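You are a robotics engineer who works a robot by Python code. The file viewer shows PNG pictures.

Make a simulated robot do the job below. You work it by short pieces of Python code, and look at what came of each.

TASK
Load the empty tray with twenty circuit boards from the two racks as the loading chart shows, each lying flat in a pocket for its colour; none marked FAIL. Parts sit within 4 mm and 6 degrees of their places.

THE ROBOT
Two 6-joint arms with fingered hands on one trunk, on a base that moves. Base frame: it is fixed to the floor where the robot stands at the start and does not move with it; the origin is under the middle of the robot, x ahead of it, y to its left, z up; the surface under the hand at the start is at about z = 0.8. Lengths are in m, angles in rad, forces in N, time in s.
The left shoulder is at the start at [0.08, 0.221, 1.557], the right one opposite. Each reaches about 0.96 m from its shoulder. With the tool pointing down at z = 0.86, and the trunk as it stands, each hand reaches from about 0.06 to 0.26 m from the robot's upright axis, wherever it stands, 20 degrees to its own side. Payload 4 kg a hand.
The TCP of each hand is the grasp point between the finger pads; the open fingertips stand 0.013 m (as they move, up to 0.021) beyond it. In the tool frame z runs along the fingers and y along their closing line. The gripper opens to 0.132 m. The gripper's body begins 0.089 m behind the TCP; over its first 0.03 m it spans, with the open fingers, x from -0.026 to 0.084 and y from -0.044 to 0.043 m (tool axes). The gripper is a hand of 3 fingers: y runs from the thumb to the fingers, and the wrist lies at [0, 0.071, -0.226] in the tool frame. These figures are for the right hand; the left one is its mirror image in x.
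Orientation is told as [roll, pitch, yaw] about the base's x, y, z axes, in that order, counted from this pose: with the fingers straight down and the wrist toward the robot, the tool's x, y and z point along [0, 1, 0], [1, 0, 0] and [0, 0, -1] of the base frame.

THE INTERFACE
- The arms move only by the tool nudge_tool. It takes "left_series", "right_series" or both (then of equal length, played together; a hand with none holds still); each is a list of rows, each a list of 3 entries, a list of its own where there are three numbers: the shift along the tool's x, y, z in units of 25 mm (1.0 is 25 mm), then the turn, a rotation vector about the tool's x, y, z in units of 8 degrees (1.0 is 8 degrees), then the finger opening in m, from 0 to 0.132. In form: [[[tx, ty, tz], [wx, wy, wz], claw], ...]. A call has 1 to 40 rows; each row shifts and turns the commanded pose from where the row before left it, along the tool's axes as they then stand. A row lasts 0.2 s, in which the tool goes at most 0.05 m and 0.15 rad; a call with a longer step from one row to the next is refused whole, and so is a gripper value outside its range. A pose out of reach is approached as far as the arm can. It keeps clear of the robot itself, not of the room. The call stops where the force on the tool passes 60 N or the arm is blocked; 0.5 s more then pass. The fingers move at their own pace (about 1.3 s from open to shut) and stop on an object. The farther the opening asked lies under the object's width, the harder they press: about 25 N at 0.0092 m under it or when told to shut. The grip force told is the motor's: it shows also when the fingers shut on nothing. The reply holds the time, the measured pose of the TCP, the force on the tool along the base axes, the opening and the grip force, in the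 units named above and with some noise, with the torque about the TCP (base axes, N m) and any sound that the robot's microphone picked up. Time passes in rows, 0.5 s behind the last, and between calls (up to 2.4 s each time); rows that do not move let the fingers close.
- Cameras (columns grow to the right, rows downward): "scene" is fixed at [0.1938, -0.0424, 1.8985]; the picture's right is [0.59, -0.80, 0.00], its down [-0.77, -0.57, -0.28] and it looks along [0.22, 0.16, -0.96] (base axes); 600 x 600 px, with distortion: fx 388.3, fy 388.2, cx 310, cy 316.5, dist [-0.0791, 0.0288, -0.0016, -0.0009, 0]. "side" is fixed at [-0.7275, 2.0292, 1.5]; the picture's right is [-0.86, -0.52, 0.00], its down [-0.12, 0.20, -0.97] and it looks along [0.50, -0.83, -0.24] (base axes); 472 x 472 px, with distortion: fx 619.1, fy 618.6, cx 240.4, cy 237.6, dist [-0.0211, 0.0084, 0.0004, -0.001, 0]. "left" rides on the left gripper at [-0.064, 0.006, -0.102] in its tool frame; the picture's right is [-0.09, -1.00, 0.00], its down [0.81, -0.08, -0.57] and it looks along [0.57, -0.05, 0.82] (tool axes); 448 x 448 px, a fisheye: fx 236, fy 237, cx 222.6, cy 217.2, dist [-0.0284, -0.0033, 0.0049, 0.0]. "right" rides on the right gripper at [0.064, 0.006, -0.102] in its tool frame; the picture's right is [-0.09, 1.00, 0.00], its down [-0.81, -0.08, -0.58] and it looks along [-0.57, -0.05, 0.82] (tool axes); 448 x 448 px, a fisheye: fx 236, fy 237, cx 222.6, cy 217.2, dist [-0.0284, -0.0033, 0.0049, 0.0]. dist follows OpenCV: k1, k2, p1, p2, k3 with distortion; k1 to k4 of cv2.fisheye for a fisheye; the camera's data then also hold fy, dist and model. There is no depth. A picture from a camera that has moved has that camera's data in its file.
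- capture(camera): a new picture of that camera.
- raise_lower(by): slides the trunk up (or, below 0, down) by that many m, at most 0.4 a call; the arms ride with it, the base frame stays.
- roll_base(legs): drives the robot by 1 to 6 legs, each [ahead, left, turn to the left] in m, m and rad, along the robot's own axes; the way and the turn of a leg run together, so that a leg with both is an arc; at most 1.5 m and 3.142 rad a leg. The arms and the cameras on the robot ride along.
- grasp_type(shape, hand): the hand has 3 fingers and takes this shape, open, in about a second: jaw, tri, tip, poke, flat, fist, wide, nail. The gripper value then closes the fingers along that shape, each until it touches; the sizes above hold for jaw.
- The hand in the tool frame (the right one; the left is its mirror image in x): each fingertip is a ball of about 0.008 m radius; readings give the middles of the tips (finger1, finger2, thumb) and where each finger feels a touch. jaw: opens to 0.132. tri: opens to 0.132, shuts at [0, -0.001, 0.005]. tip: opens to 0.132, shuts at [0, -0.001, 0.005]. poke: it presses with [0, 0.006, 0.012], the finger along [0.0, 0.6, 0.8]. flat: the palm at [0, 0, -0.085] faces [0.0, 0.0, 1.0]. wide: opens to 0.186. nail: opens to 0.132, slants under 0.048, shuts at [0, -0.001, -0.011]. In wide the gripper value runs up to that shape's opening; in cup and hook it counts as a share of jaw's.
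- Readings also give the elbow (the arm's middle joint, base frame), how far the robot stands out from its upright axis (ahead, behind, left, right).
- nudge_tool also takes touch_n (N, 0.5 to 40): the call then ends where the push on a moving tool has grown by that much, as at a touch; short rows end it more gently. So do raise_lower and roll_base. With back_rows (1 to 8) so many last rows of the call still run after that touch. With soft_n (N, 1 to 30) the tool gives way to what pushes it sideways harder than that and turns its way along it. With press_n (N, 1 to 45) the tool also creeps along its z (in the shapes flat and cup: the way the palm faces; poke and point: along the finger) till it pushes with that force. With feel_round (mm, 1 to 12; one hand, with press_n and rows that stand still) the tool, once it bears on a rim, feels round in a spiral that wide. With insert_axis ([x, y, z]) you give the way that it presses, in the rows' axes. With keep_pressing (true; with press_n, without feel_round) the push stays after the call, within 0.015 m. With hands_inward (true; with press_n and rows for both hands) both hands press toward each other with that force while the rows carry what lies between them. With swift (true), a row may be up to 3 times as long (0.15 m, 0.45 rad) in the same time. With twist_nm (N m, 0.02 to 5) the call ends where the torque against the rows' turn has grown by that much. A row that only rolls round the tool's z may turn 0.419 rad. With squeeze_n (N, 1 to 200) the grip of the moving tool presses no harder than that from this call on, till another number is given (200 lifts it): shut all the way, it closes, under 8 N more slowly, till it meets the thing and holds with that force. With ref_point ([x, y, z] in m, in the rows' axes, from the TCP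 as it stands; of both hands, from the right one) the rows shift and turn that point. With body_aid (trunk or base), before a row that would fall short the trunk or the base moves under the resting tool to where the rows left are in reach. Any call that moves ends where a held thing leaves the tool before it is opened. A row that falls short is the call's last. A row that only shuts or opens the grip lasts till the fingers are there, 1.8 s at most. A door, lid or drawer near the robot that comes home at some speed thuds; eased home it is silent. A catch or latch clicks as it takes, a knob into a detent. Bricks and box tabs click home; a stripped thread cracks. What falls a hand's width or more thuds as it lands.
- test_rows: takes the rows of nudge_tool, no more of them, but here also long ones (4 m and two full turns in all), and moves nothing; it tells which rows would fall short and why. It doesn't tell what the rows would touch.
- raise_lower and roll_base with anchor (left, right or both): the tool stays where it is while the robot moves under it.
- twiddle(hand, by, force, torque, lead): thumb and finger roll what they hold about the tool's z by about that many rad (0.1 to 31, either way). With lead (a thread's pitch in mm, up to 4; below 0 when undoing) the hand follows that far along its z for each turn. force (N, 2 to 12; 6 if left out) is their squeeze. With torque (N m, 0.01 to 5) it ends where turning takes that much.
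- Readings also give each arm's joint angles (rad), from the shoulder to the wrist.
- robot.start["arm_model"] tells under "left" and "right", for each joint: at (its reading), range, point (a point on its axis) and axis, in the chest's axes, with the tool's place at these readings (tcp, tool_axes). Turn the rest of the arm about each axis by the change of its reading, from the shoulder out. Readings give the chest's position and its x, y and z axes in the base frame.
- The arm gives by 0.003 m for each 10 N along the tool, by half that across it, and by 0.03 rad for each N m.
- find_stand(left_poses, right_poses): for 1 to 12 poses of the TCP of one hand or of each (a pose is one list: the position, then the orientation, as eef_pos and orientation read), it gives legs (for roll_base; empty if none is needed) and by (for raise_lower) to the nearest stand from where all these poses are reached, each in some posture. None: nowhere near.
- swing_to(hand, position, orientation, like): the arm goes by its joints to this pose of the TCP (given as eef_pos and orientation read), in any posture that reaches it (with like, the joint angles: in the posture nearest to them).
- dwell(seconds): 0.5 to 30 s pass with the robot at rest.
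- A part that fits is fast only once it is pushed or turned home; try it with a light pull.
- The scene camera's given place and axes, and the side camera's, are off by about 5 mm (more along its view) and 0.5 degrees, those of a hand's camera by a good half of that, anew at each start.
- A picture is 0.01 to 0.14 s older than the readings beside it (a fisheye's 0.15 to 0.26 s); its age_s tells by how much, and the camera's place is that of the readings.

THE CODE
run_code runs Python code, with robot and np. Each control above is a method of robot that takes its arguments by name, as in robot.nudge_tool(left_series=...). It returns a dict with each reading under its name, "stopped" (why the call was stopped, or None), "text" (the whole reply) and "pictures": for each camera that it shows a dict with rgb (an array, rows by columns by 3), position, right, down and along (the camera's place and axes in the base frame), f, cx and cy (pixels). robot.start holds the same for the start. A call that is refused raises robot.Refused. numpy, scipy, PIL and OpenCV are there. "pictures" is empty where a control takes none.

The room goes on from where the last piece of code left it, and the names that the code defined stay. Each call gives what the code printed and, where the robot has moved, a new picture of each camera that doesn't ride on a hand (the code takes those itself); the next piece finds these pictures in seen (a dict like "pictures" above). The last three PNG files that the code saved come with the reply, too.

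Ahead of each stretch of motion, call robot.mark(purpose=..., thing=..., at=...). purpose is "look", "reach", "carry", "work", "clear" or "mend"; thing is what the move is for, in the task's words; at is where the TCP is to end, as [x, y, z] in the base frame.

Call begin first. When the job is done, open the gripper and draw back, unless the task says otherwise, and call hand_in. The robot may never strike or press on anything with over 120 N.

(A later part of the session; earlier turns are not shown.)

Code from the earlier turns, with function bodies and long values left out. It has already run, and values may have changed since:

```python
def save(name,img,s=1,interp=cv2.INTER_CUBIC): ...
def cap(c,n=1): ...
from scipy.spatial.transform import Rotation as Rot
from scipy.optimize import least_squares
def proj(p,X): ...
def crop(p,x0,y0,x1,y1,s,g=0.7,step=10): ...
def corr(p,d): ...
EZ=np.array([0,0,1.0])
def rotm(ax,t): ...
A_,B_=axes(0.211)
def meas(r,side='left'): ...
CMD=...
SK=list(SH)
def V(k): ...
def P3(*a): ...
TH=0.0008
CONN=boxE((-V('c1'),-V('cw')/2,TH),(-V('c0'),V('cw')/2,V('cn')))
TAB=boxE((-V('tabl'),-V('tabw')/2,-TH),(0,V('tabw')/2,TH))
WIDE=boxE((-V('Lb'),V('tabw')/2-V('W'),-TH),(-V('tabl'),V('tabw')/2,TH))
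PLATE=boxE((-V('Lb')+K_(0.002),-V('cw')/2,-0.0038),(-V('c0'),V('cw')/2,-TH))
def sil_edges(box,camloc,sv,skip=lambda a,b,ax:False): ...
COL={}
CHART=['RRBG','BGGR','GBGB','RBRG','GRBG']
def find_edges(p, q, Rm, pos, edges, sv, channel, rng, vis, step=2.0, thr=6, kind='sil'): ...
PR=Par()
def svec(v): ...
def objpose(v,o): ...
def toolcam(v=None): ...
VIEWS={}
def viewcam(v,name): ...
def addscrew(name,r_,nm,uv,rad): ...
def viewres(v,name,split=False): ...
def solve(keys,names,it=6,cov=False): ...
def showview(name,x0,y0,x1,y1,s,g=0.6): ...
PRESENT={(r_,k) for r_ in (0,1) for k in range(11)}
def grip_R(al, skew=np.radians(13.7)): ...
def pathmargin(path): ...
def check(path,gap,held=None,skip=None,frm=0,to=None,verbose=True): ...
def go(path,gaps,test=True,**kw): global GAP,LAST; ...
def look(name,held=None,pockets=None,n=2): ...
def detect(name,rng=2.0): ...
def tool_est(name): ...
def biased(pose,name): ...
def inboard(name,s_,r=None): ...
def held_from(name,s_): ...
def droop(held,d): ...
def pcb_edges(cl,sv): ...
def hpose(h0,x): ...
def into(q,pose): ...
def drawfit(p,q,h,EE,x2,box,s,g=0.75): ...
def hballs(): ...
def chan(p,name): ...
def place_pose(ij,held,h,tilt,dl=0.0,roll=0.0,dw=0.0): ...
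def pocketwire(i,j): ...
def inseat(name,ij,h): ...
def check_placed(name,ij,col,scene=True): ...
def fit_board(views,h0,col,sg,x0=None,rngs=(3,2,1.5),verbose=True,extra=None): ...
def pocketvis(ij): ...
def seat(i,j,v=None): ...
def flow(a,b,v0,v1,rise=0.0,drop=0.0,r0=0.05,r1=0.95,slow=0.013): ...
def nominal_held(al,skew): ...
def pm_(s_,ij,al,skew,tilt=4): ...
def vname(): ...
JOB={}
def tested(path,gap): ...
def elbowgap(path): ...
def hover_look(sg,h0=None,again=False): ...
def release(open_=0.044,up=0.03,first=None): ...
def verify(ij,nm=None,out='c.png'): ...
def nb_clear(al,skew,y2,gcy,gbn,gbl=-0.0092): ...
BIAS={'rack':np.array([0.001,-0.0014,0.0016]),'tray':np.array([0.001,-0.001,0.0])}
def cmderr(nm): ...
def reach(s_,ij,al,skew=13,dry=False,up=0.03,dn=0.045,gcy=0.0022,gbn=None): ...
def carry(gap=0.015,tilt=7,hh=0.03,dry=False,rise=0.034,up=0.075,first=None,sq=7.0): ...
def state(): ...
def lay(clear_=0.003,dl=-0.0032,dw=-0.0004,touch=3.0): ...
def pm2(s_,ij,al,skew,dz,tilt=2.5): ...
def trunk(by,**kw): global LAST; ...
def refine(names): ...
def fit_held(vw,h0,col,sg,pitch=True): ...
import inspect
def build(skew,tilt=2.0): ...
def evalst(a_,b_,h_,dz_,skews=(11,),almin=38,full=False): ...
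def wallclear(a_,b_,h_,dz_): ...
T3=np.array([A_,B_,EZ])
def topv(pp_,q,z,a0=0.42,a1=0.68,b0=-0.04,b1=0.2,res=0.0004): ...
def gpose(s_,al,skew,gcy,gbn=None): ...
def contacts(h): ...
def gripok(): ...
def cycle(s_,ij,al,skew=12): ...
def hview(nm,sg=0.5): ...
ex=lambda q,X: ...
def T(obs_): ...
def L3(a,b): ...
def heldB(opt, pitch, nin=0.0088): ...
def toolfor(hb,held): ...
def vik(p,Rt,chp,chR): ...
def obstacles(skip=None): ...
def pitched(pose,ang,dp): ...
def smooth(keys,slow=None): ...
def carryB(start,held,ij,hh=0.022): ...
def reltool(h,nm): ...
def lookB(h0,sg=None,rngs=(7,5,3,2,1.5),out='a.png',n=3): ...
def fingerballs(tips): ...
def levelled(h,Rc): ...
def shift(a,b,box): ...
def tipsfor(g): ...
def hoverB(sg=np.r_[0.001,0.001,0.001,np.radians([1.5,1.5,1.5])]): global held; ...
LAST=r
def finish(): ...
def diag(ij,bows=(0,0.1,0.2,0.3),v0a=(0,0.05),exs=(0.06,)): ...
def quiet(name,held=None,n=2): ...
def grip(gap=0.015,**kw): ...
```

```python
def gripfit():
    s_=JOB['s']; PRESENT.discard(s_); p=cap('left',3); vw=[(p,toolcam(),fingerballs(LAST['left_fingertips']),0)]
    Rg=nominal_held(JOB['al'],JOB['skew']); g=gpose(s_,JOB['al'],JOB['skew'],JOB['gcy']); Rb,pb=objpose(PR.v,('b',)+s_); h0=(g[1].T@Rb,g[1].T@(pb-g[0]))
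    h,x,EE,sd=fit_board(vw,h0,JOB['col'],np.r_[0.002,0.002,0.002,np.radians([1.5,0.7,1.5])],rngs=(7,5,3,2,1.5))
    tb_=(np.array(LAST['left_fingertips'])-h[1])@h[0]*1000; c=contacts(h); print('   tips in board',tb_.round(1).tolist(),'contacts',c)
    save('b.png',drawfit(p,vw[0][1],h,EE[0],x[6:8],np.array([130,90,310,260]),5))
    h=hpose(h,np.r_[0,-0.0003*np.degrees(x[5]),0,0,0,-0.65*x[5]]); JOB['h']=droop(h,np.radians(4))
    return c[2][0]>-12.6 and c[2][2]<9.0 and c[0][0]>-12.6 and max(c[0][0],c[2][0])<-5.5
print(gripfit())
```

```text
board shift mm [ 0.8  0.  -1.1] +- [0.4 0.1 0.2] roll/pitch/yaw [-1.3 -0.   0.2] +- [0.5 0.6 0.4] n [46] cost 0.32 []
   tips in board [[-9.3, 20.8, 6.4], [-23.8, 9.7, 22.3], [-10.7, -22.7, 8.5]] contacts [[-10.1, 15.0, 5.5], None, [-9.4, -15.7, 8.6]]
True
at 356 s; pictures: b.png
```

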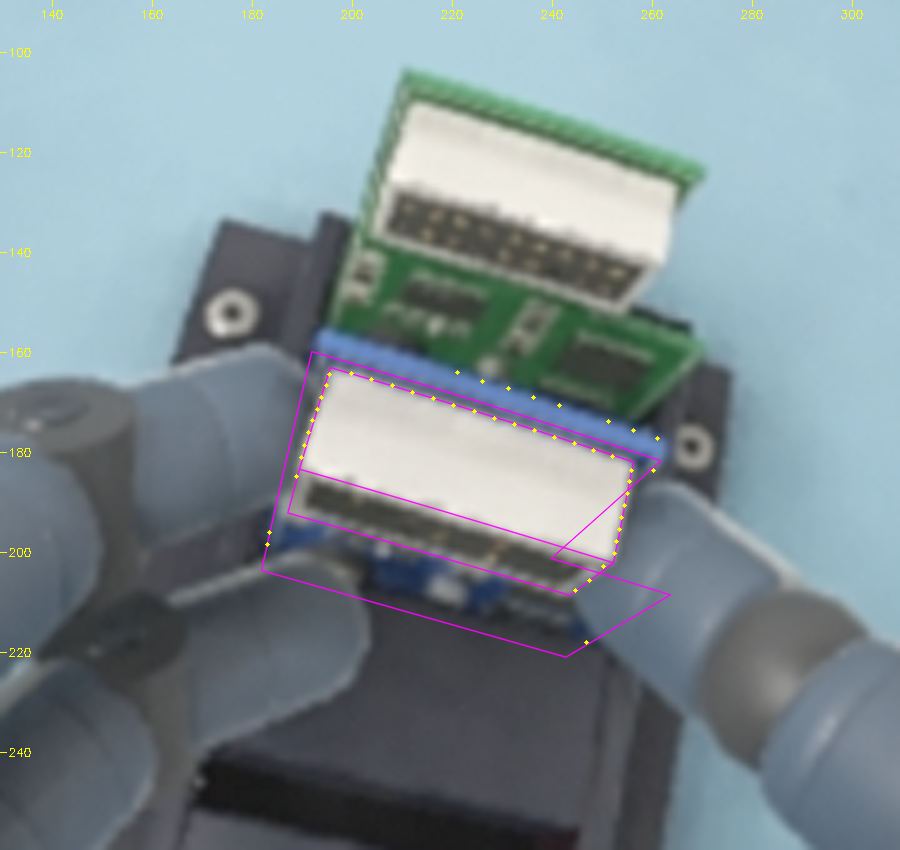

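```python
print(finish())
```

```text
carry bow 0 0.06 rows 23 margin 0.07 hand [('insert', 25.5), ('conn', 28.2), ('rim', 54.3)] board [('rim', 13.2), ('rimR', 14.1), ('insert', 15.4)] arm [('(1, 8)', 91.8)] right arm 0.233
t 358.7 stopped stopped in row 13 (left hand): the held thing left the tool; the commanded pose is now the measured one err mm [ 159.7 -269.4   99.6] mrad [ 885. -588. -795.] F [-0.6, -0.5, 0.0] gap 0.0162 grip 5.1 ['heard: thud']
Traceback (most recent call last):
  File "code141", line 1, in <module>
    print(finish())
          ~~~~~~^^
  File "code134", line 2, in finish
    JOB['h']=droop(JOB['h'],np.radians(2.0 if JOB['al']<=46 else 1.2)); carry(sq=5,tilt=8,rise=0.038)
                                                                        ~~~~~^^^^^^^^^^^^^^^^^^^^^^^^
  File "code64", line 23, in carry
    r=go(path,gap,test=False,squeeze_n=sq); assert not r['stopped']
                                                   ^^^^^^^^^^^^^^^^
AssertionError
at 359 s; pictures: scene, side
```

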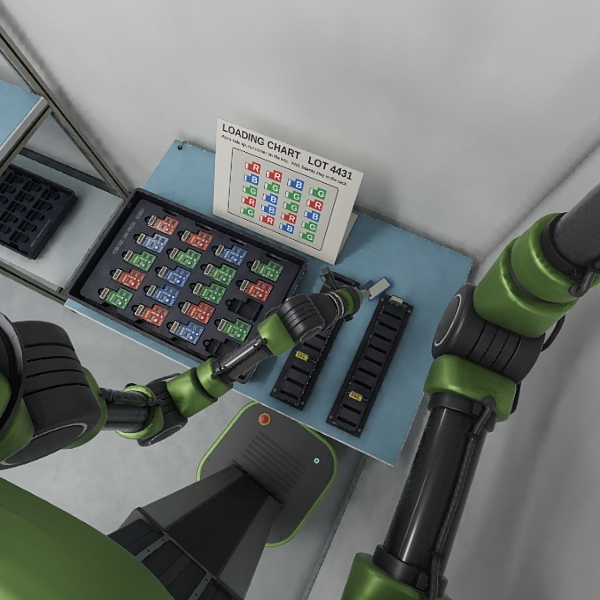

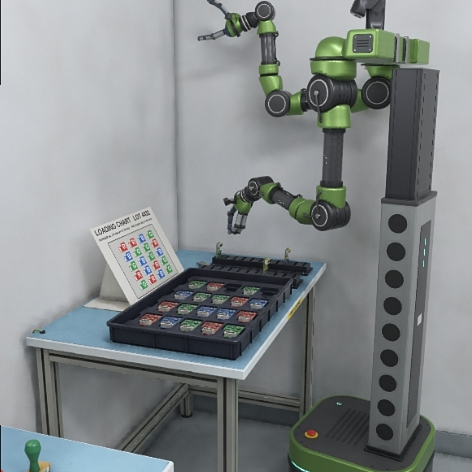

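```python
print(LAST['text'][:900]); GAP=0.015
S_=cap('scene',6); D_=cap('side',6); L_=cap('left',3)
save('a.png',crop(S_,325,245,425,335,10)); save('b.png',crop(D_,185,195,305,295,8)); save('c.png',crop(L_,0,0,448,448,2))
```

```text
time: 358.7
left_eef_pos: [0.4932, 0.0622, 0.9777]
left_orientation: [-0.244, 0.352, 2.539]
left_contact_force: [-0.6, -0.5, 0.0]
left_ft_torque: [0.0, 0.02, 0.02]
left_finger_gap: 0.0162
left_gripper_force: 5.1
left_shape: tip
left_fingertips: [[-0.0119, 0.0155, 0.0048], [0.012, 0.014, 0.0044], [0.0007, -0.014, 0.0026]]
left_joint angles: [-0.358, -0.126, 0.0, 1.941, 0.04, -0.738, 2.836]
left_elbow: [0.0232, 0.2183, 1.113]
right_eef_pos: [0.6886, -0.0647, 1.7642]
right_orientation: [2.306, -1.263, -2.068]
right_contact_force: [-0.2, 0.4, -1.0]
right_ft_torque: [0.0, -0.01, 0.01]
right_finger_gap: 0.132
right_gripper_force: 0.0
right_shape: jaw
right_fingertips: [[0.0123, 0.0742, 0.0049], [-0.0115, 0.0736, 0.0053], [-0.0001, -0.075, 0.0041]]
right_joint angles: [-0.223, 1.358, 0.0, 1.71, 0.152, -1.97, 0.241]
right_elbow: [0.3977, -0.144, 1.448]
left joints allow a turn about the tool's z
at 359 s; pictures: a.png, b.png, c.png
```

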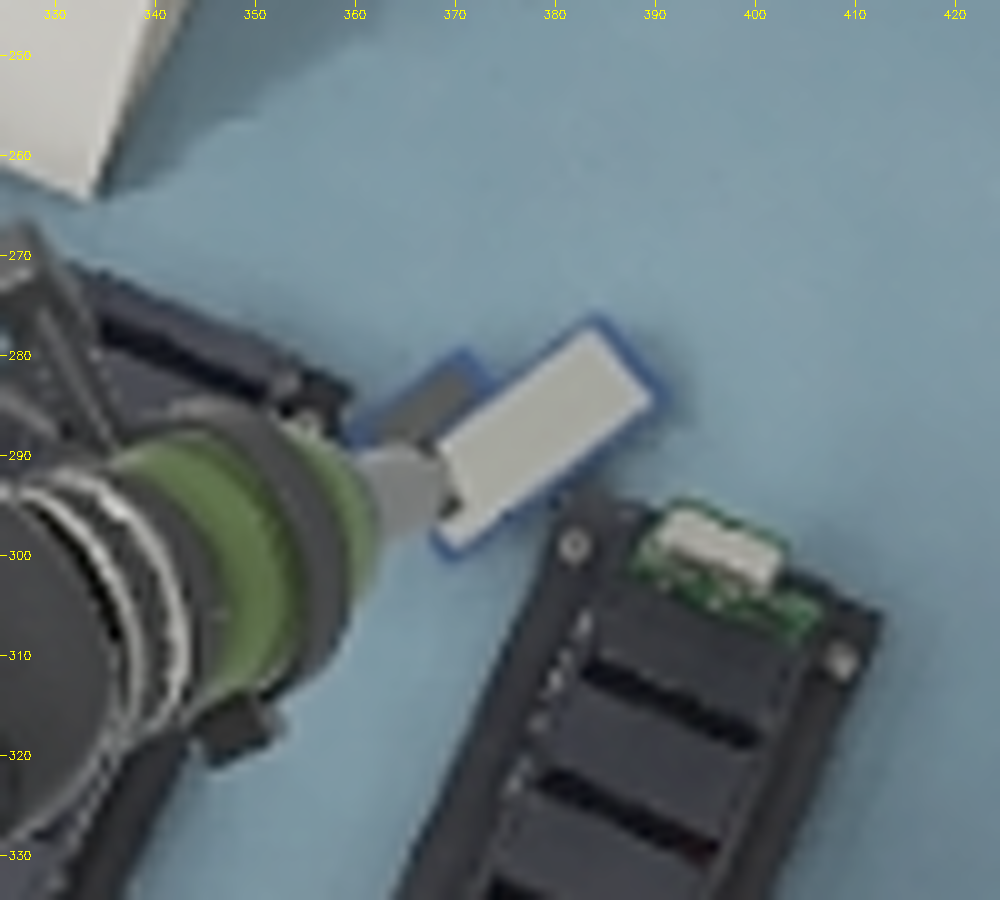

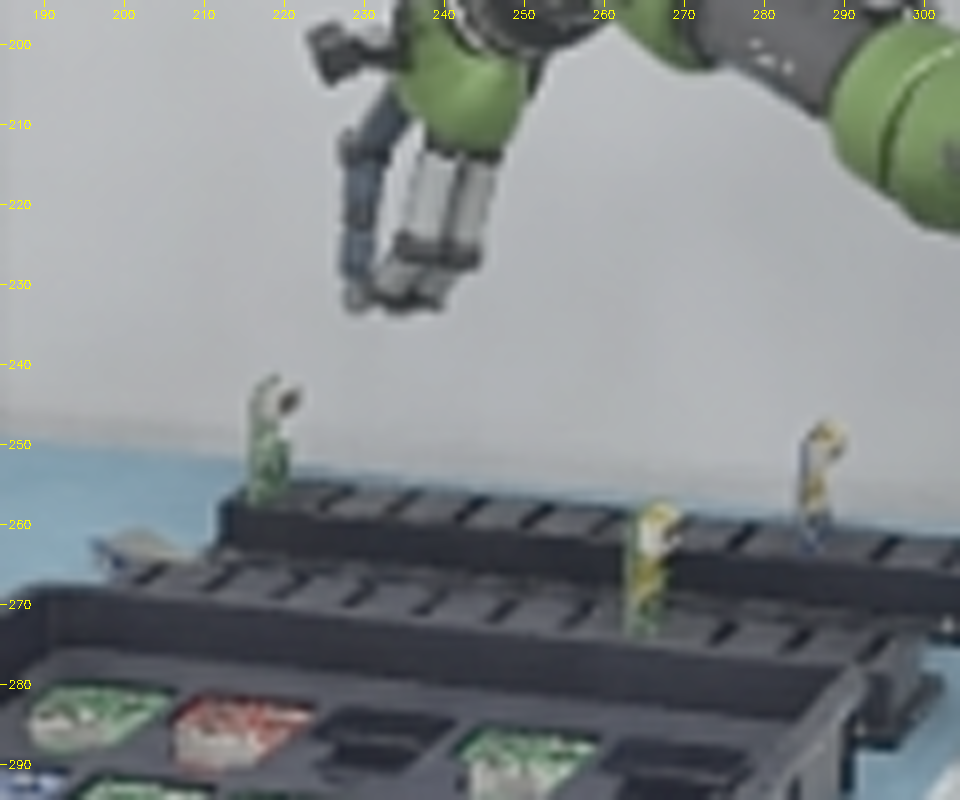

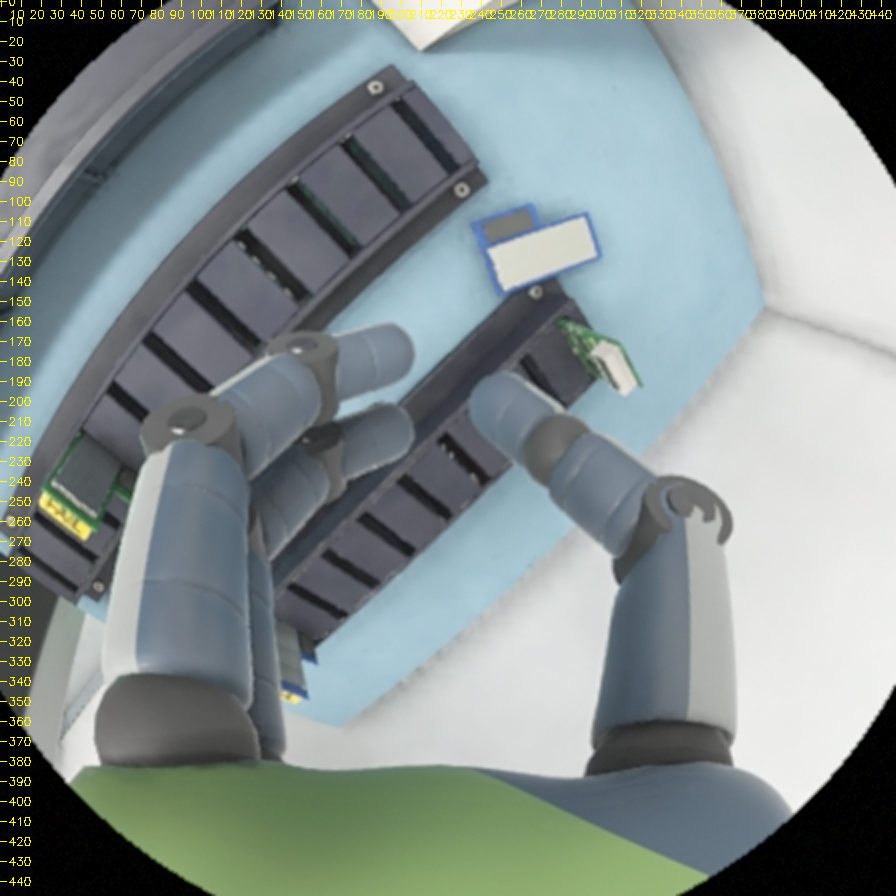

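```python
nm=vname()
try: quiet(nm,n=4)
except AssertionError as e: print(e)
VD=nm; pD=VIEWS[nm]['p']; qD=viewcam(PR.v,nm); qS_=corr(S_,PR.v['m_scene']); qDs=corr(D_,PR.v['m_side'])
print('screws',proj(qD,T3.T@np.array([[0.602,0.0514,0.804]])))
save('a.png',crop(pD,215,80,325,170,9))
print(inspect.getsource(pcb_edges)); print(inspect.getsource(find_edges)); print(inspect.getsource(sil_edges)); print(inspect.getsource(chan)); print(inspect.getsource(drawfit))
```

```text
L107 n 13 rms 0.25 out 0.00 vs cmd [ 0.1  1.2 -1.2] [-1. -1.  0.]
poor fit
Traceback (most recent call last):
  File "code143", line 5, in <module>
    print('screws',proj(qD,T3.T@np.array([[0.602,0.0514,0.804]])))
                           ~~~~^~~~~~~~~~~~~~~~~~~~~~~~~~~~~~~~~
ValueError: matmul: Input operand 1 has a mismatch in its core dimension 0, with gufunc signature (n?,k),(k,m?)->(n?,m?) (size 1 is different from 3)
at 359 s; pictures: none, as the robot has not moved
```

```python
W3=lambda x:np.asarray(x,float)@T3
print('screws',proj(qD,W3([[0.602,0.0514,0.804]])))
save('a.png',crop(pD,215,80,325,170,9))
```

```text
screws [[184.04    44.4085]]
at 359 s; pictures: a.png
```

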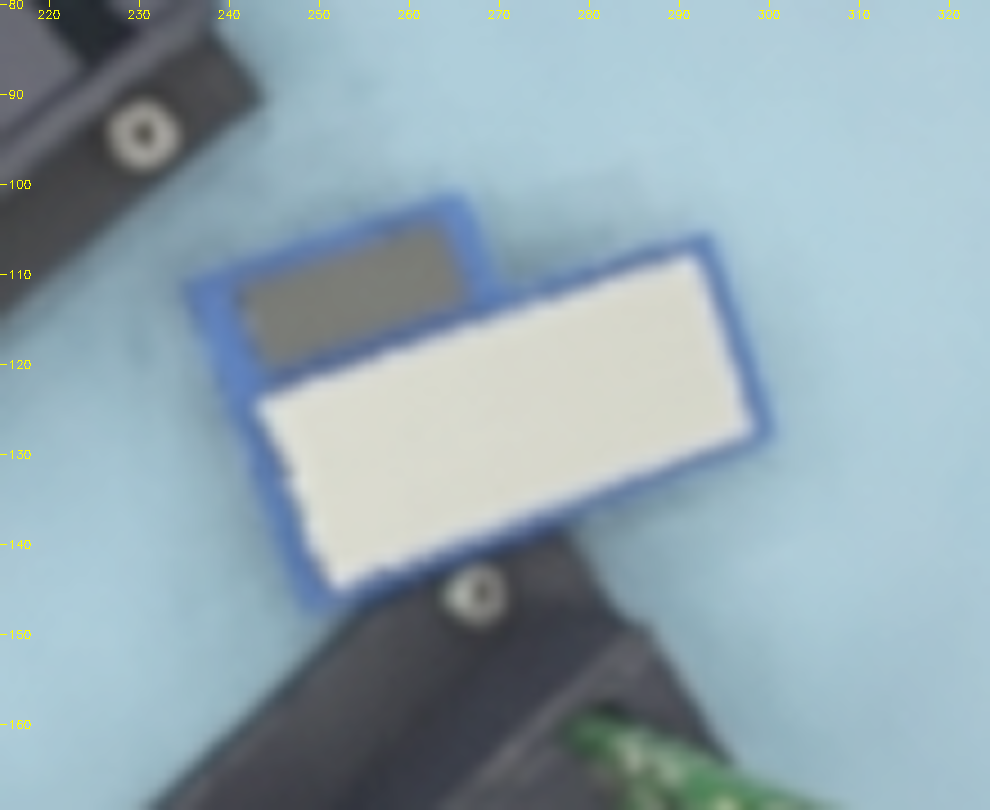

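```python
sh=dict(zip(SK,PR.v['sh'])); print({k:round(float(v),4) for k,v in sh.items()})
save('a.png',crop(pD,160,15,320,175,6))
```

```text
{'tabw': 0.0354, 'W': 0.0521, 'tabl': 0.0375, 'Lb': 0.083, 'c0': 0.0023, 'c1': 0.0161, 'cw': 0.0312, 'cn': 0.0116, 'pw': 0.0567, 'pl': 0.0892, 'pls': 0.0514, 'ptw': 0.0397, 'pa': 0.0656, 'pb': 0.1198, 'La': 0.3709, 'Ls': 0.085, 'zs': -0.0817, 'sa': -0.1782, 'sb': -0.0084, 'pitch': 0.0361, 'rf': 0.008}
at 359 s; pictures: a.png
```

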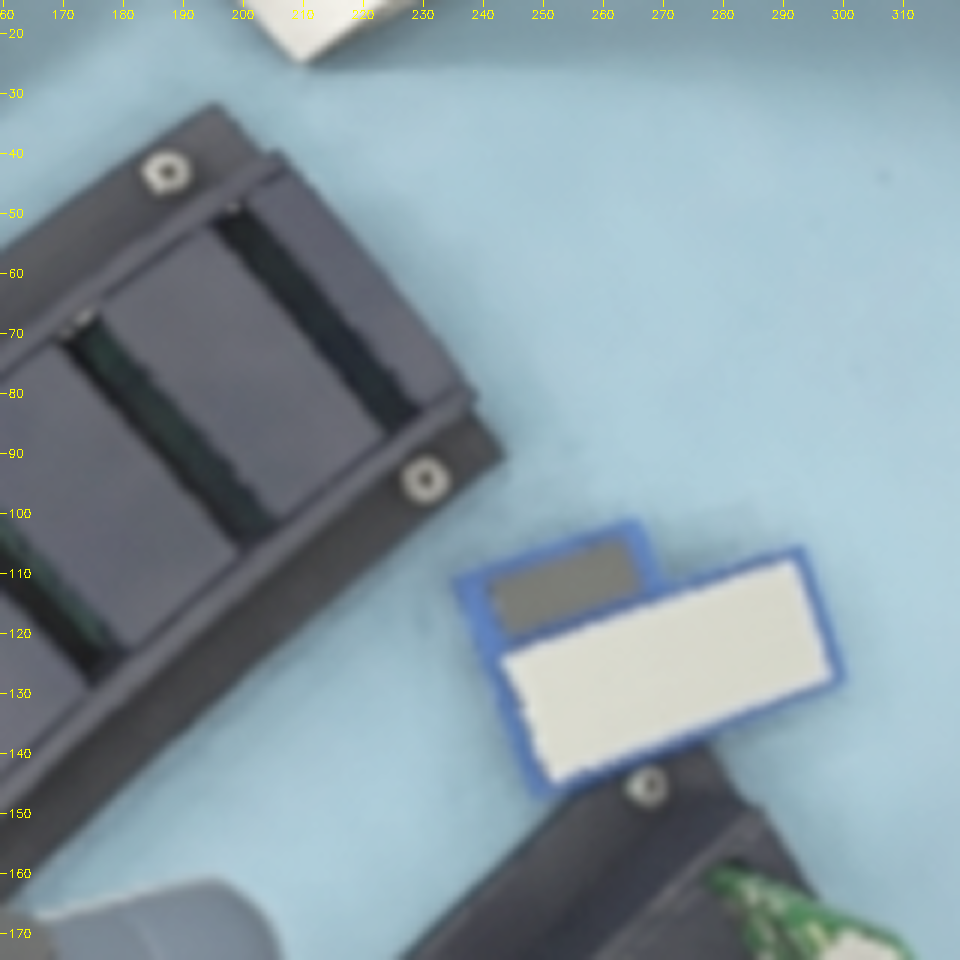

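```python
VIEWS[VD]['Pt']=[]
for r_,n_,uv in ((0,'fl',(187.3,43.2)),(0,'fr',(230.5,94.5)),(1,'fl',(267.5,145.5)),(0,'nr',(49.3,293))): addscrew(VD,r_,n_,np.array(uv),4)
print(viewres(PR.v,VD,True)['pts'].round(1)*0.35); solve(['v_'+VD],[VD],4); print(viewres(PR.v,VD,True)['pts'].round(1)*0.35,PR.v['v_'+VD]); qD=viewcam(PR.v,VD)
t_=sh['tabw']/2; Cn=np.array([[0,-t_,-TH],[0,t_,-TH],[-sh['Lb'],t_,-TH],[-sh['Lb'],t_-sh['W'],-TH],[-sh['tabl'],t_-sh['W'],-TH],[-sh['tabl'],-t_,-TH]])
uH=np.array([(293.3,105.3),(301,128),(248.7,148.3),(235,111),(265.7,100.7),(271,112)]); uS=np.array([(384.3,275.5),(391.7,284.5),(369.7,301),(370.7,278.7)]); iS=[0,1,2,4]
l0=0.87*A_-0.5*B_; l0/=np.linalg.norm(l0); R0_=np.array([l0,np.cross(-EZ,l0),-EZ]).T
def f(x):
    h=hpose((R0_,W3([0.67,-0.125,0.814])),x); X=Cn@h[0].T+h[1]; return np.r_[((proj(qD,X)-uH)/0.7).ravel(),((proj(qS_,X[iS])-uS)/0.4).ravel()]
so=least_squares(f,np.zeros(6)); hD=hpose((R0_,W3([0.67,-0.125,0.814])),so.x); print(so.fun.round(1)); print(T3@hD[1],(T3@hD[0]).round(3).tolist()); print(((Cn@hD[0].T+hD[1])@T3.T).round(4))
im=topv(pD,qD,0.812,0.5,0.8,-0.28,0.08,0.0005); im2=topv(S_,qS_,0.803,0.5,0.9,-0.4,0.1,0.0007)
save('a.png',im); save('b.png',im2)
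```

```text
[-3.885  1.12  -2.87   0.35   1.225  2.87  -0.385  4.13 ]
[-3.675  0.945 -2.73   0.14   1.26   2.59  -0.28   3.64 ] [-0.0023 -0.0005  0.0003  0.0005  0.001   0.001 ]
[ 0.5 -0.1  0.3  3.3  0.1  0.5 -0.5 -4.8  1.4 -2.6 -0.1 -1.  -2.8  1.6  0.5 -1.6  5.2  2.5 -1.4  4.5]
[ 0.6535 -0.1113  0.8277] [[0.921, -0.387, -0.044], [-0.39, -0.912, -0.13], [0.01, 0.137, -0.991]]
[[ 0.6604 -0.0951  0.8261]
 [ 0.6467 -0.1274  0.8309]
 [ 0.5702 -0.095   0.8301]
 [ 0.5904 -0.0475  0.8229]
 [ 0.6323 -0.0652  0.8234]
 [ 0.6258 -0.0805  0.8257]]
at 359 s; pictures: a.png, b.png
```

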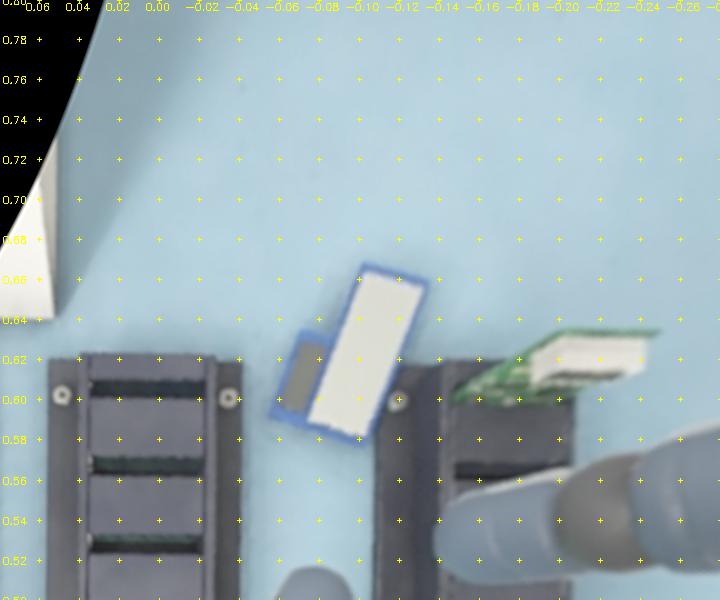

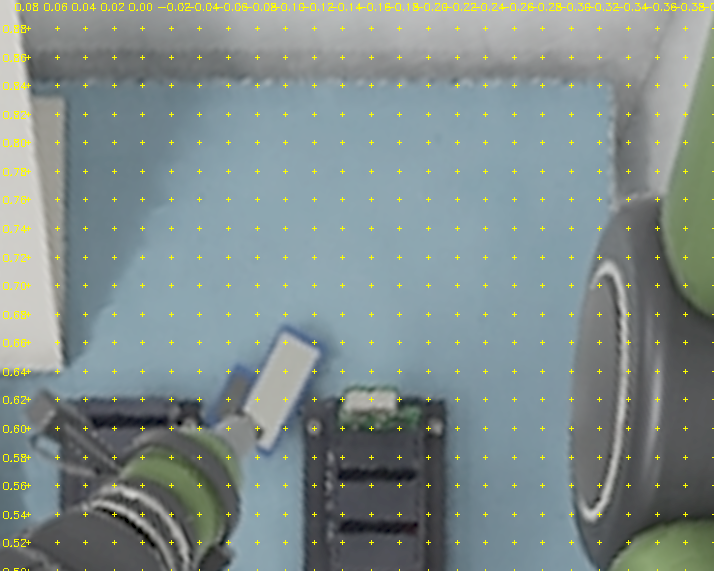

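```python
S_=cap('scene',10); qS_=corr(S_,PR.v['m_scene'])
print([(o,uv) for o,M,uv in VIEWS[VD]['Pt']])
PR.sg['v_'+VD][:]=[0.004]*3+[0.006]*3; VIEWS[VD]['E']={}; solve(['v_'+VD],[VD],6); print(viewres(PR.v,VD,True)['pts'].round(1)*0.35,PR.v['v_'+VD]); qD=viewcam(PR.v,VD)
for r_ in (0,1):
    Rm,pp_=objpose(PR.v,('rack',r_))
    for n_ in ('fl','fr','nl','nr'):
        M=P3(V('zs'),V('sb')+V('Ls')/2*(1 if n_[1]=='l' else -1),-V('sa')-V('La')/2*(1 if n_[0]=='f' else -1)); X=Rm@(M@svec(PR.v))+pp_; print(r_,n_,(T3@X).round(4),proj(qS_,X).round(1),proj(qD,X).round(1))
im=crop(S_,350,265,415,320,16); save('a.png',im); save('b.png',crop(D_,188,245,238,280,20))
```

```text
[(('rack', 0), array([186.8352,  42.8954])), (('rack', 0), array([230.825 ,  94.8516])), (('rack', 1), array([265.2134, 142.8434])), (('rack', 0), array([ 49.1891, 293.4142]))]
[-1.05   0.175 -1.295 -0.945  1.645  1.19   0.07  -0.   ] [-0.0044  0.0031 -0.003   0.0003 -0.0036  0.0072]
0 fl [0.5992 0.0519 0.8095] [329.1 276.1] [185.8  43.1]
0 fr [ 0.5993 -0.0331  0.8095] [355.2 287.3] [229.5  93.9]
0 nl [0.2282 0.0512 0.8095] [274.2 389.8] [  5.  260.2]
0 nr [ 0.2284 -0.0338  0.8095] [302.1 402.9] [ 49.2 293.4]
1 fl [ 0.5995 -0.1185  0.8095] [381.8 298.8] [266.9 144. ]
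1 fr [ 0.5996 -0.2036  0.8095] [408.6 310.4] [294.8 186.3]
1 nl [ 0.2286 -0.1192  0.8095] [330.5 416.3] [ 94.5 320.4]
1 nr [ 0.2287 -0.2043  0.8095] [359.2 429.7] [135.8 340.2]
at 359 s; pictures: a.png, b.png
```

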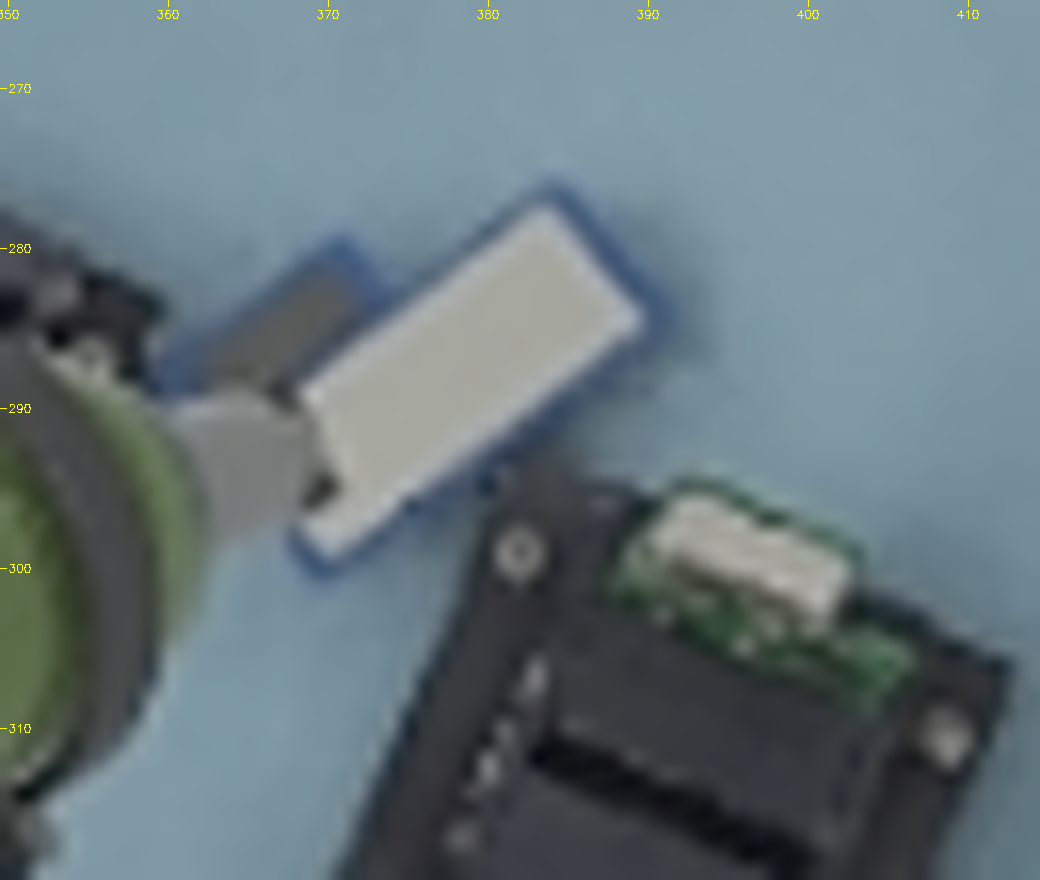

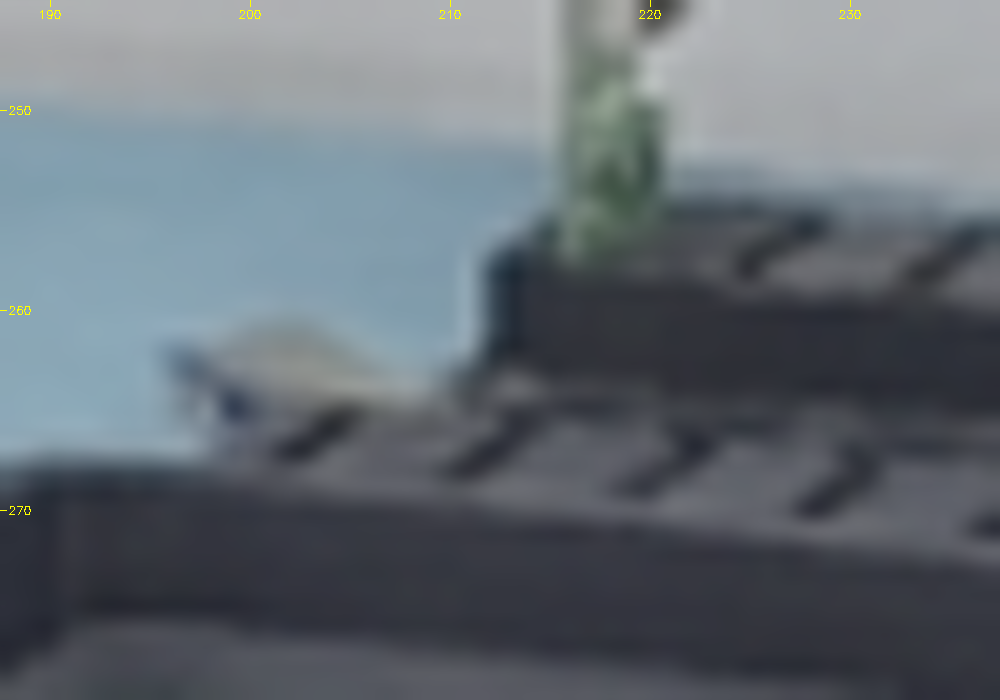

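```python
r=robot.dwell(seconds=1.0); LAST=r; print(r['time'],r['text'].split('\n')[-1])
nm=vname(); pD=look(nm,n=4); VD=nm; VIEWS[nm]['usetips']=False
S_=cap('scene',10); D_=cap('side',8)
save('a.png',crop(pD,160,15,330,185,6)); save('b.png',crop(S_,350,265,415,320,16)); save('c.png',crop(D_,188,245,238,280,20))
```

```text
359.7 chest axes: [[1.0, -0.0009, -0.0027], [0.0009, 1.0, -0.0002], [0.0027, 0.0002, 1.0]]
at 360 s; pictures: scene, side, a.png, b.png, c.png
```

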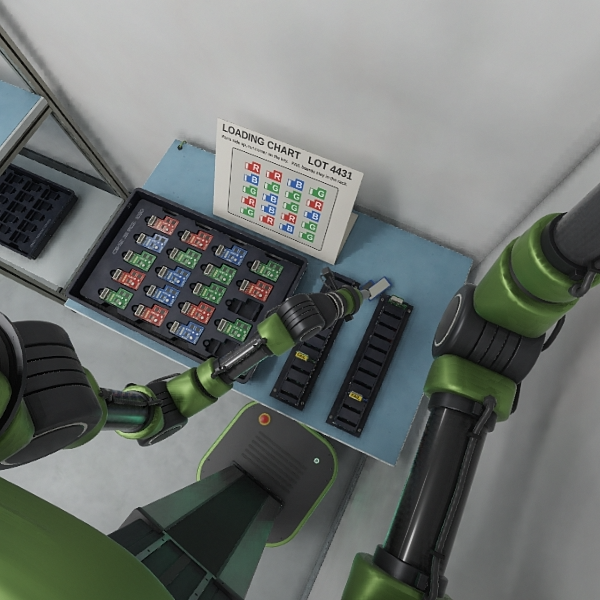

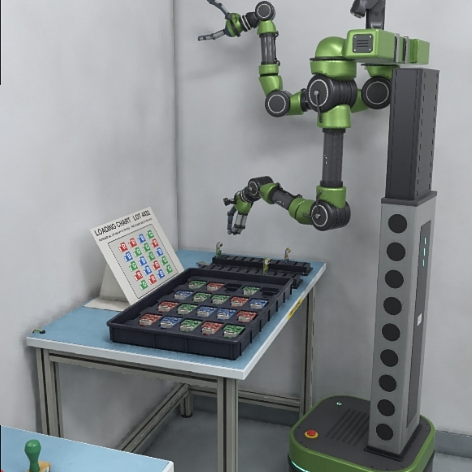

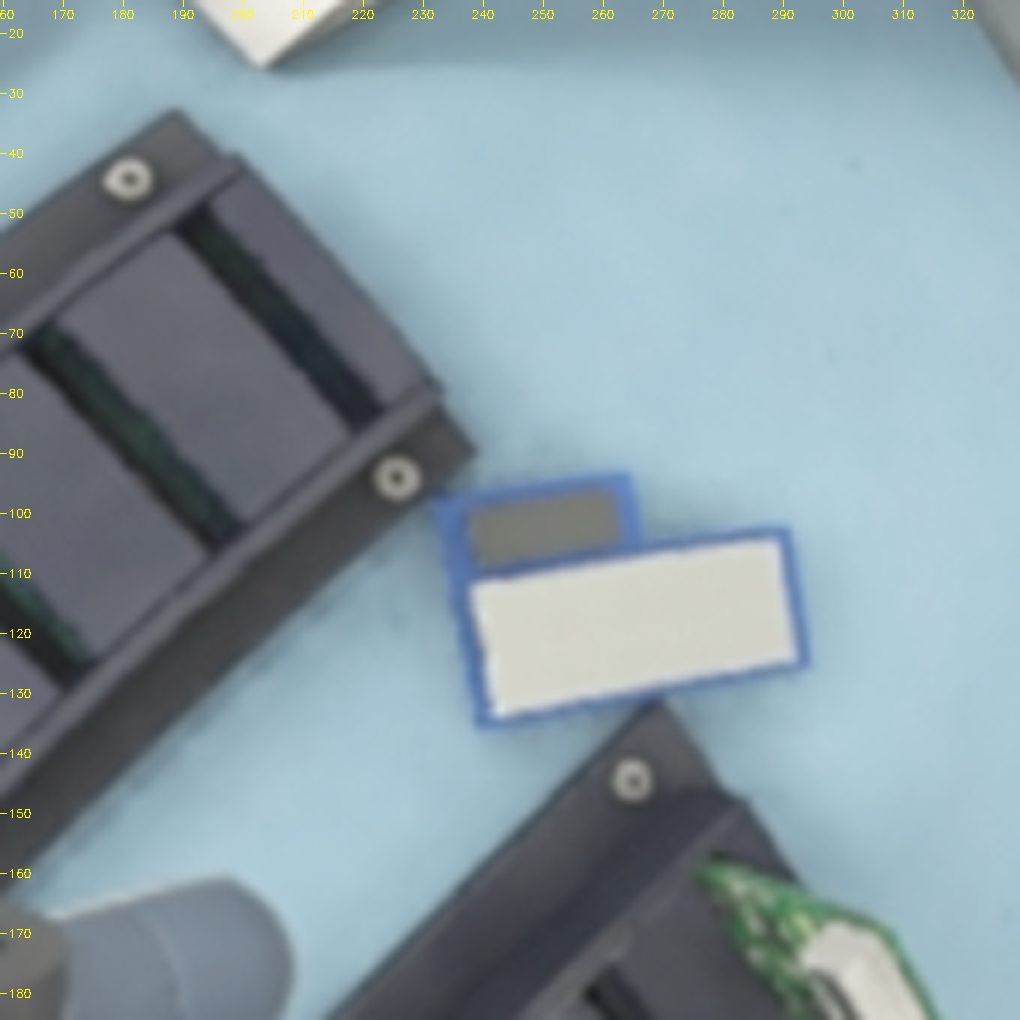

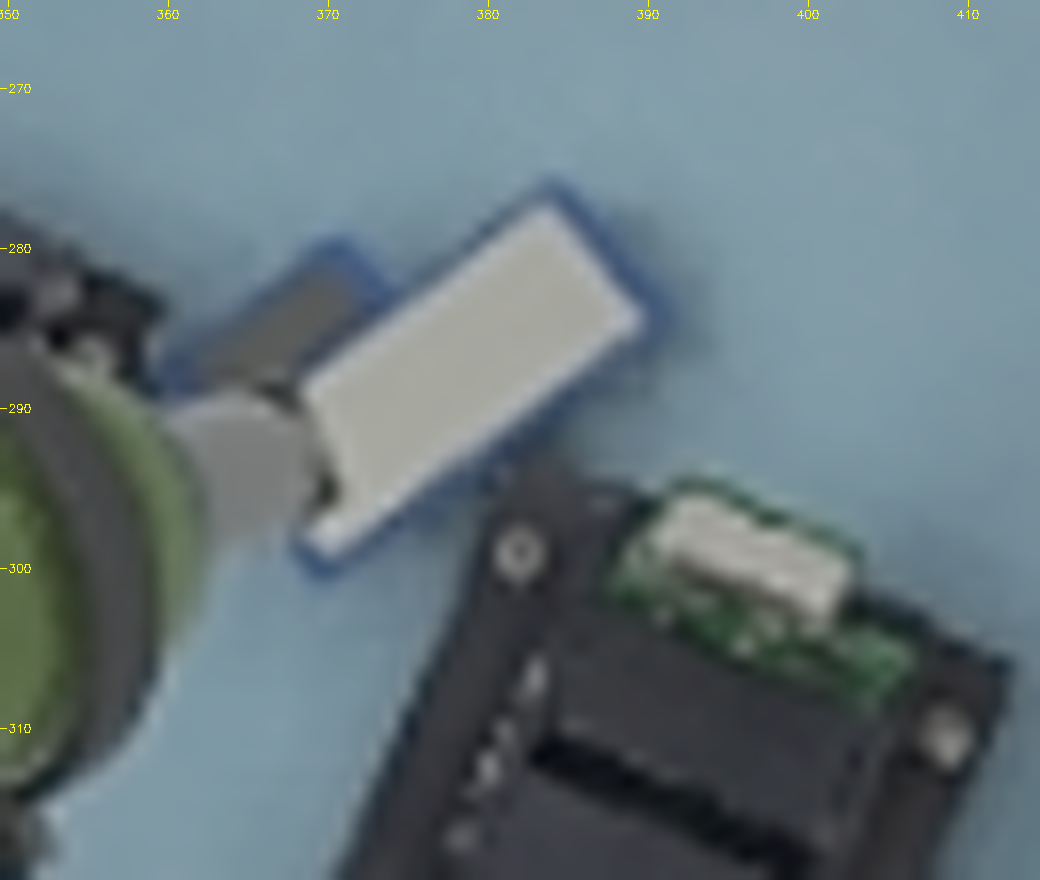

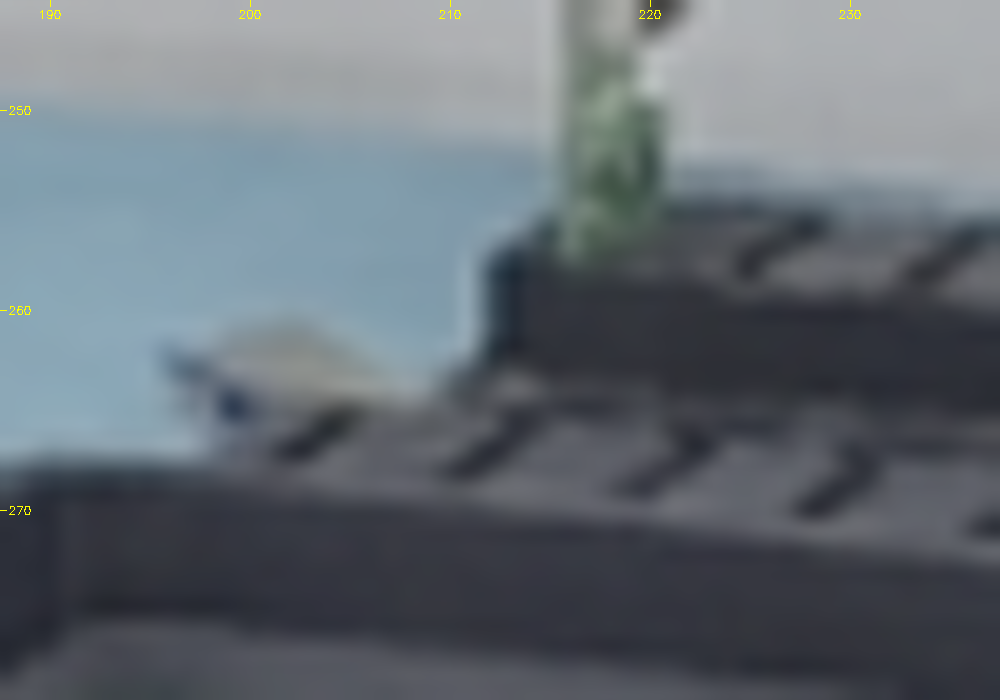

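```python
VIEWS[VD]['Pt']=[]; VIEWS[VD]['E']={}
for r_,n_,uv in ((0,'fl',(181,44.2)),(0,'fr',(225.7,94.2)),(1,'fl',(265,144.4))):
    M=P3(V('zs'),V('sb')+V('Ls')/2*(1 if n_[1]=='l' else -1),-V('sa')-V('La')/2*(1 if n_[0]=='f' else -1)); VIEWS[VD]['Pt'].append((('rack',r_),M,np.array(uv)))
print(viewres(PR.v,VD,True)['pts'].round(1)*0.35); solve(['v_'+VD],[VD],5); print(viewres(PR.v,VD,True)['pts'].round(1)*0.35,PR.v['v_'+VD]); qD=viewcam(PR.v,VD); qS_=corr(S_,PR.v['m_scene'])
uH=np.array([(291,102),(294.7,125.3),(239,136),(231.5,97.7),(264.3,93),(266.3,104.3)]); uS=np.array([(384.2,275.3),(391.9,284.5),(369.6,301.1),(370.6,278.7)])
so=least_squares(f,np.zeros(6)); hD=hpose((R0_,W3([0.67,-0.125,0.814])),so.x); print(so.fun.round(1)); print(T3@hD[1],(T3@hD[0]).round(3).tolist()); print(((Cn@hD[0].T+hD[1])@T3.T).round(4))
cc=np.array([[l_,w_,0.0116] for l_ in (-0.0023,-0.0161) for w_ in (-0.0156,0.0156)]); print(((cc@hD[0].T+hD[1])@T3.T).round(4))
```

```text
[-0.14  -0.14   0.315  0.42  -0.175  0.28 ]
[-0.105 -0.245  0.315  0.245 -0.21   0.035] [ 0.      0.0004 -0.0002  0.0001  0.0002 -0.0002]
[-0.2 -0.5 -0.3  0.8  0.1 -0.1 -0.1  0.  -0.1 -0.3  0.2  0.5  0.  -0.  -0.5 -0.6  0.   0.2  0.5 -0.1]
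[ 0.6617 -0.1127  0.8123] [[0.862, -0.483, 0.151], [-0.475, -0.875, -0.089], [0.175, 0.005, -0.984]]
[[ 0.6701 -0.0971  0.813 ]
 [ 0.653  -0.1281  0.8132]
 [ 0.5814 -0.0886  0.7986]
 [ 0.6066 -0.043   0.7984]
 [ 0.6458 -0.0647  0.8063]
 [ 0.6378 -0.0793  0.8064]]
[[ 0.669  -0.0989  0.8004]
 [ 0.6539 -0.1262  0.8005]
 [ 0.6571 -0.0924  0.798 ]
 [ 0.642  -0.1197  0.7981]]
at 360 s; pictures: none, as the robot has not moved
```

```python
_gR0=grip_R; XT=np.radians(-2.0)
def grip_R(al,skew=np.radians(13.7)): return _gR0(al,skew)@rotm([1,0,0],XT)
GOFF=np.array([0.0006,0,-0.0009])
for sk in (12,14,15.6):
    hn=nominal_held(46,sk); tp=np.array([[-0.0122,0.0225,0.0057],[0.0122,0.016,0.004],[-0.0002,-0.0208,0.0039]])
    print(sk,((tp-hn[1])@hn[0]*1000).round(1).tolist(),[(al,pm2((1,0),(4,3),al,sk,0,4.0)) for al in (42,44,46,48)])
_obst1=obstacles; FALLEN=[hD]
def obstacles(skip=None):
    B=_obst1(skip); sv=svec(PR.v)
    for h in FALLEN: B+=[('fallen',h[0],h[1]+EZ*0.003,b[0]@sv,b[1]@sv) for b in (CONN,TAB,WIDE,PLATE)]
    return B
keep=CMD['left']
try:
    for al in (44,46):
        g=gpose((1,0),al,15.6,0.0012); CMD['left']=g; h=droop(nominal_held(al,15.6),np.radians(6)); PRESENT.discard((1,0))
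        hv=place_pose((4,3),h,0.03,np.radians(8),dl=-0.003)
        for bow in (0.15,0.2,0.25,0.3):
          for ex in (0.03,0.06):
            path=flow(g,hv,EZ*(0.075+ex),EZ*(0.035+ex*0.3)-B_*0.06+A_*bow,rise=0.038,r0=0.02,r1=0.93,slow=0.013)
            c=check(path,0.026,droop(h,np.radians(-4)),frm=5,verbose=False); c3=check(path,0.026,droop(h,np.radians(6)),frm=7,verbose=False); print(al,bow,ex,len(path),np.round(c,3),round(c3[2],3),'elbow %.3f'%elbowgap(path))
finally: CMD['left']=keep; PRESENT.add((1,0))
```

```text
12 [[-8.7, 22.1, 5.5], [-23.9, 10.6, 22.2], [-10.5, -22.8, 7.6]] [(42, (0.21, 0.43)), (44, (0.17, 0.44)), (46, (0.13, 0.44)), (48, (0.09, 0.45))]
14 [[-9.3, 22.1, 6.1], [-24.1, 9.8, 22.5], [-9.9, -22.9, 7.1]] [(42, (0.19, 0.4)), (44, (0.15, 0.41)), (46, (0.11, 0.41)), (48, (0.06, 0.41))]
15.6 [[-9.7, 22.1, 6.5], [-24.3, 9.2, 22.7], [-9.4, -22.9, 6.6]] [(42, (0.18, 0.38)), (44, (0.13, 0.38)), (46, (0.09, 0.38)), (48, (0.05, 0.38))]
44 0.15 0.03 23 [0.055 0.018 0.013 0.115] 0.002 elbow 0.121
44 0.15 0.06 23 [0.036 0.018 0.017 0.115] 0.007 elbow 0.120
44 0.2 0.03 24 [0.061 0.018 0.013 0.115] 0.002 elbow 0.132
44 0.2 0.06 24 [0.039 0.018 0.017 0.115] 0.007 elbow 0.132
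44 0.25 0.03 24 [0.058 0.018 0.013 0.115] 0.002 elbow 0.134
44 0.25 0.06 24 [0.036 0.018 0.017 0.115] 0.007 elbow 0.134
44 0.3 0.03 24 [0.048 0.018 0.013 0.115] 0.002 elbow 0.134
44 0.3 0.06 25 [0.029 0.018 0.017 0.115] 0.007 elbow 0.134
46 0.15 0.03 23 [0.026 0.018 0.013 0.109] 0.002 elbow 0.116
46 0.15 0.06 23 [0.009 0.018 0.017 0.109] 0.007 elbow 0.115
46 0.2 0.03 24 [0.036 0.018 0.013 0.109] 0.002 elbow 0.127
46 0.2 0.06 24 [0.017 0.018 0.017 0.109] 0.007 elbow 0.126
46 0.25 0.03 24 [0.036 0.018 0.013 0.109] 0.002 elbow 0.128
46 0.25 0.06 24 [0.016 0.018 0.017 0.109] 0.007 elbow 0.128
46 0.3 0.03 24 [0.03  0.018 0.013 0.109] 0.002 elbow 0.129
46 0.3 0.06 25 [0.011 0.018 0.017 0.109] 0.007 elbow 0.129
at 360 s; pictures: none, as the robot has not moved
```

```python
s_,ij,al,skew=(1,0),(4,3),45,15.6
JOB.clear(); JOB.update(s=s_,ij=ij,al=al,skew=skew,col=COL[s_],gcy=0.0012,gbn=None); assert COL[s_]==CHART[4][3]
CMD['left']=meas(LAST); BIAS['rack']=np.array([-0.001,-0.0005,0.0015])
g=gpose(s_,al,skew,0.0003); g=(g[0]-BIAS['rack'],g[1])
path=flow(CMD['left'],g,(g[0]-CMD['left'][0])*[0.3,0.3,0],EZ*0.03+B_*0.005,drop=0.028,r0=0.0,r1=0.93); c=check(path,0.046); print(tested(path,0.046),pathmargin(path)[0].round(2))
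assert c[1]>0.003 and c[0]>0
robot.mark(purpose='reach',thing='green circuit board in the right rack',at=g[0].tolist())
r=go(path,0.046); assert not r['stopped']
nm=vname(); quiet(nm); JOB['v']=nm; print('   tips in board',inboard(nm,s_).tolist())
save('c.png',showview(nm,100,60,340,300,4))
```

```text
rows 10 margin 0.11 hand [('(1, 0)', 6.4), ('rack', 17.9), ('table', 52.1)] board [] arm [('(0, 7)', 110.6)] right arm 0.242
(True, 'every row is in reach') [0.2  0.25 0.34 0.42 0.35 0.27 0.2  0.15 0.12 0.11]
t 362.3 stopped None err mm [0.4 1.1 1. ] mrad [4. 1. 0.] F [0.2, 0.3, -0.2] gap 0.046 grip 0.0 []
   L109 n 31 rms 0.20 out 0.00 vs cmd [ 0.9 -0.7  2.1] [ 1. -0.  0.]
   tips in board [[-9.2, 31.4, 6.4], [-26.0, 23.9, 22.3], [-6.4, -33.4, 1.5]]
at 362 s; pictures: scene, side, c.png
```

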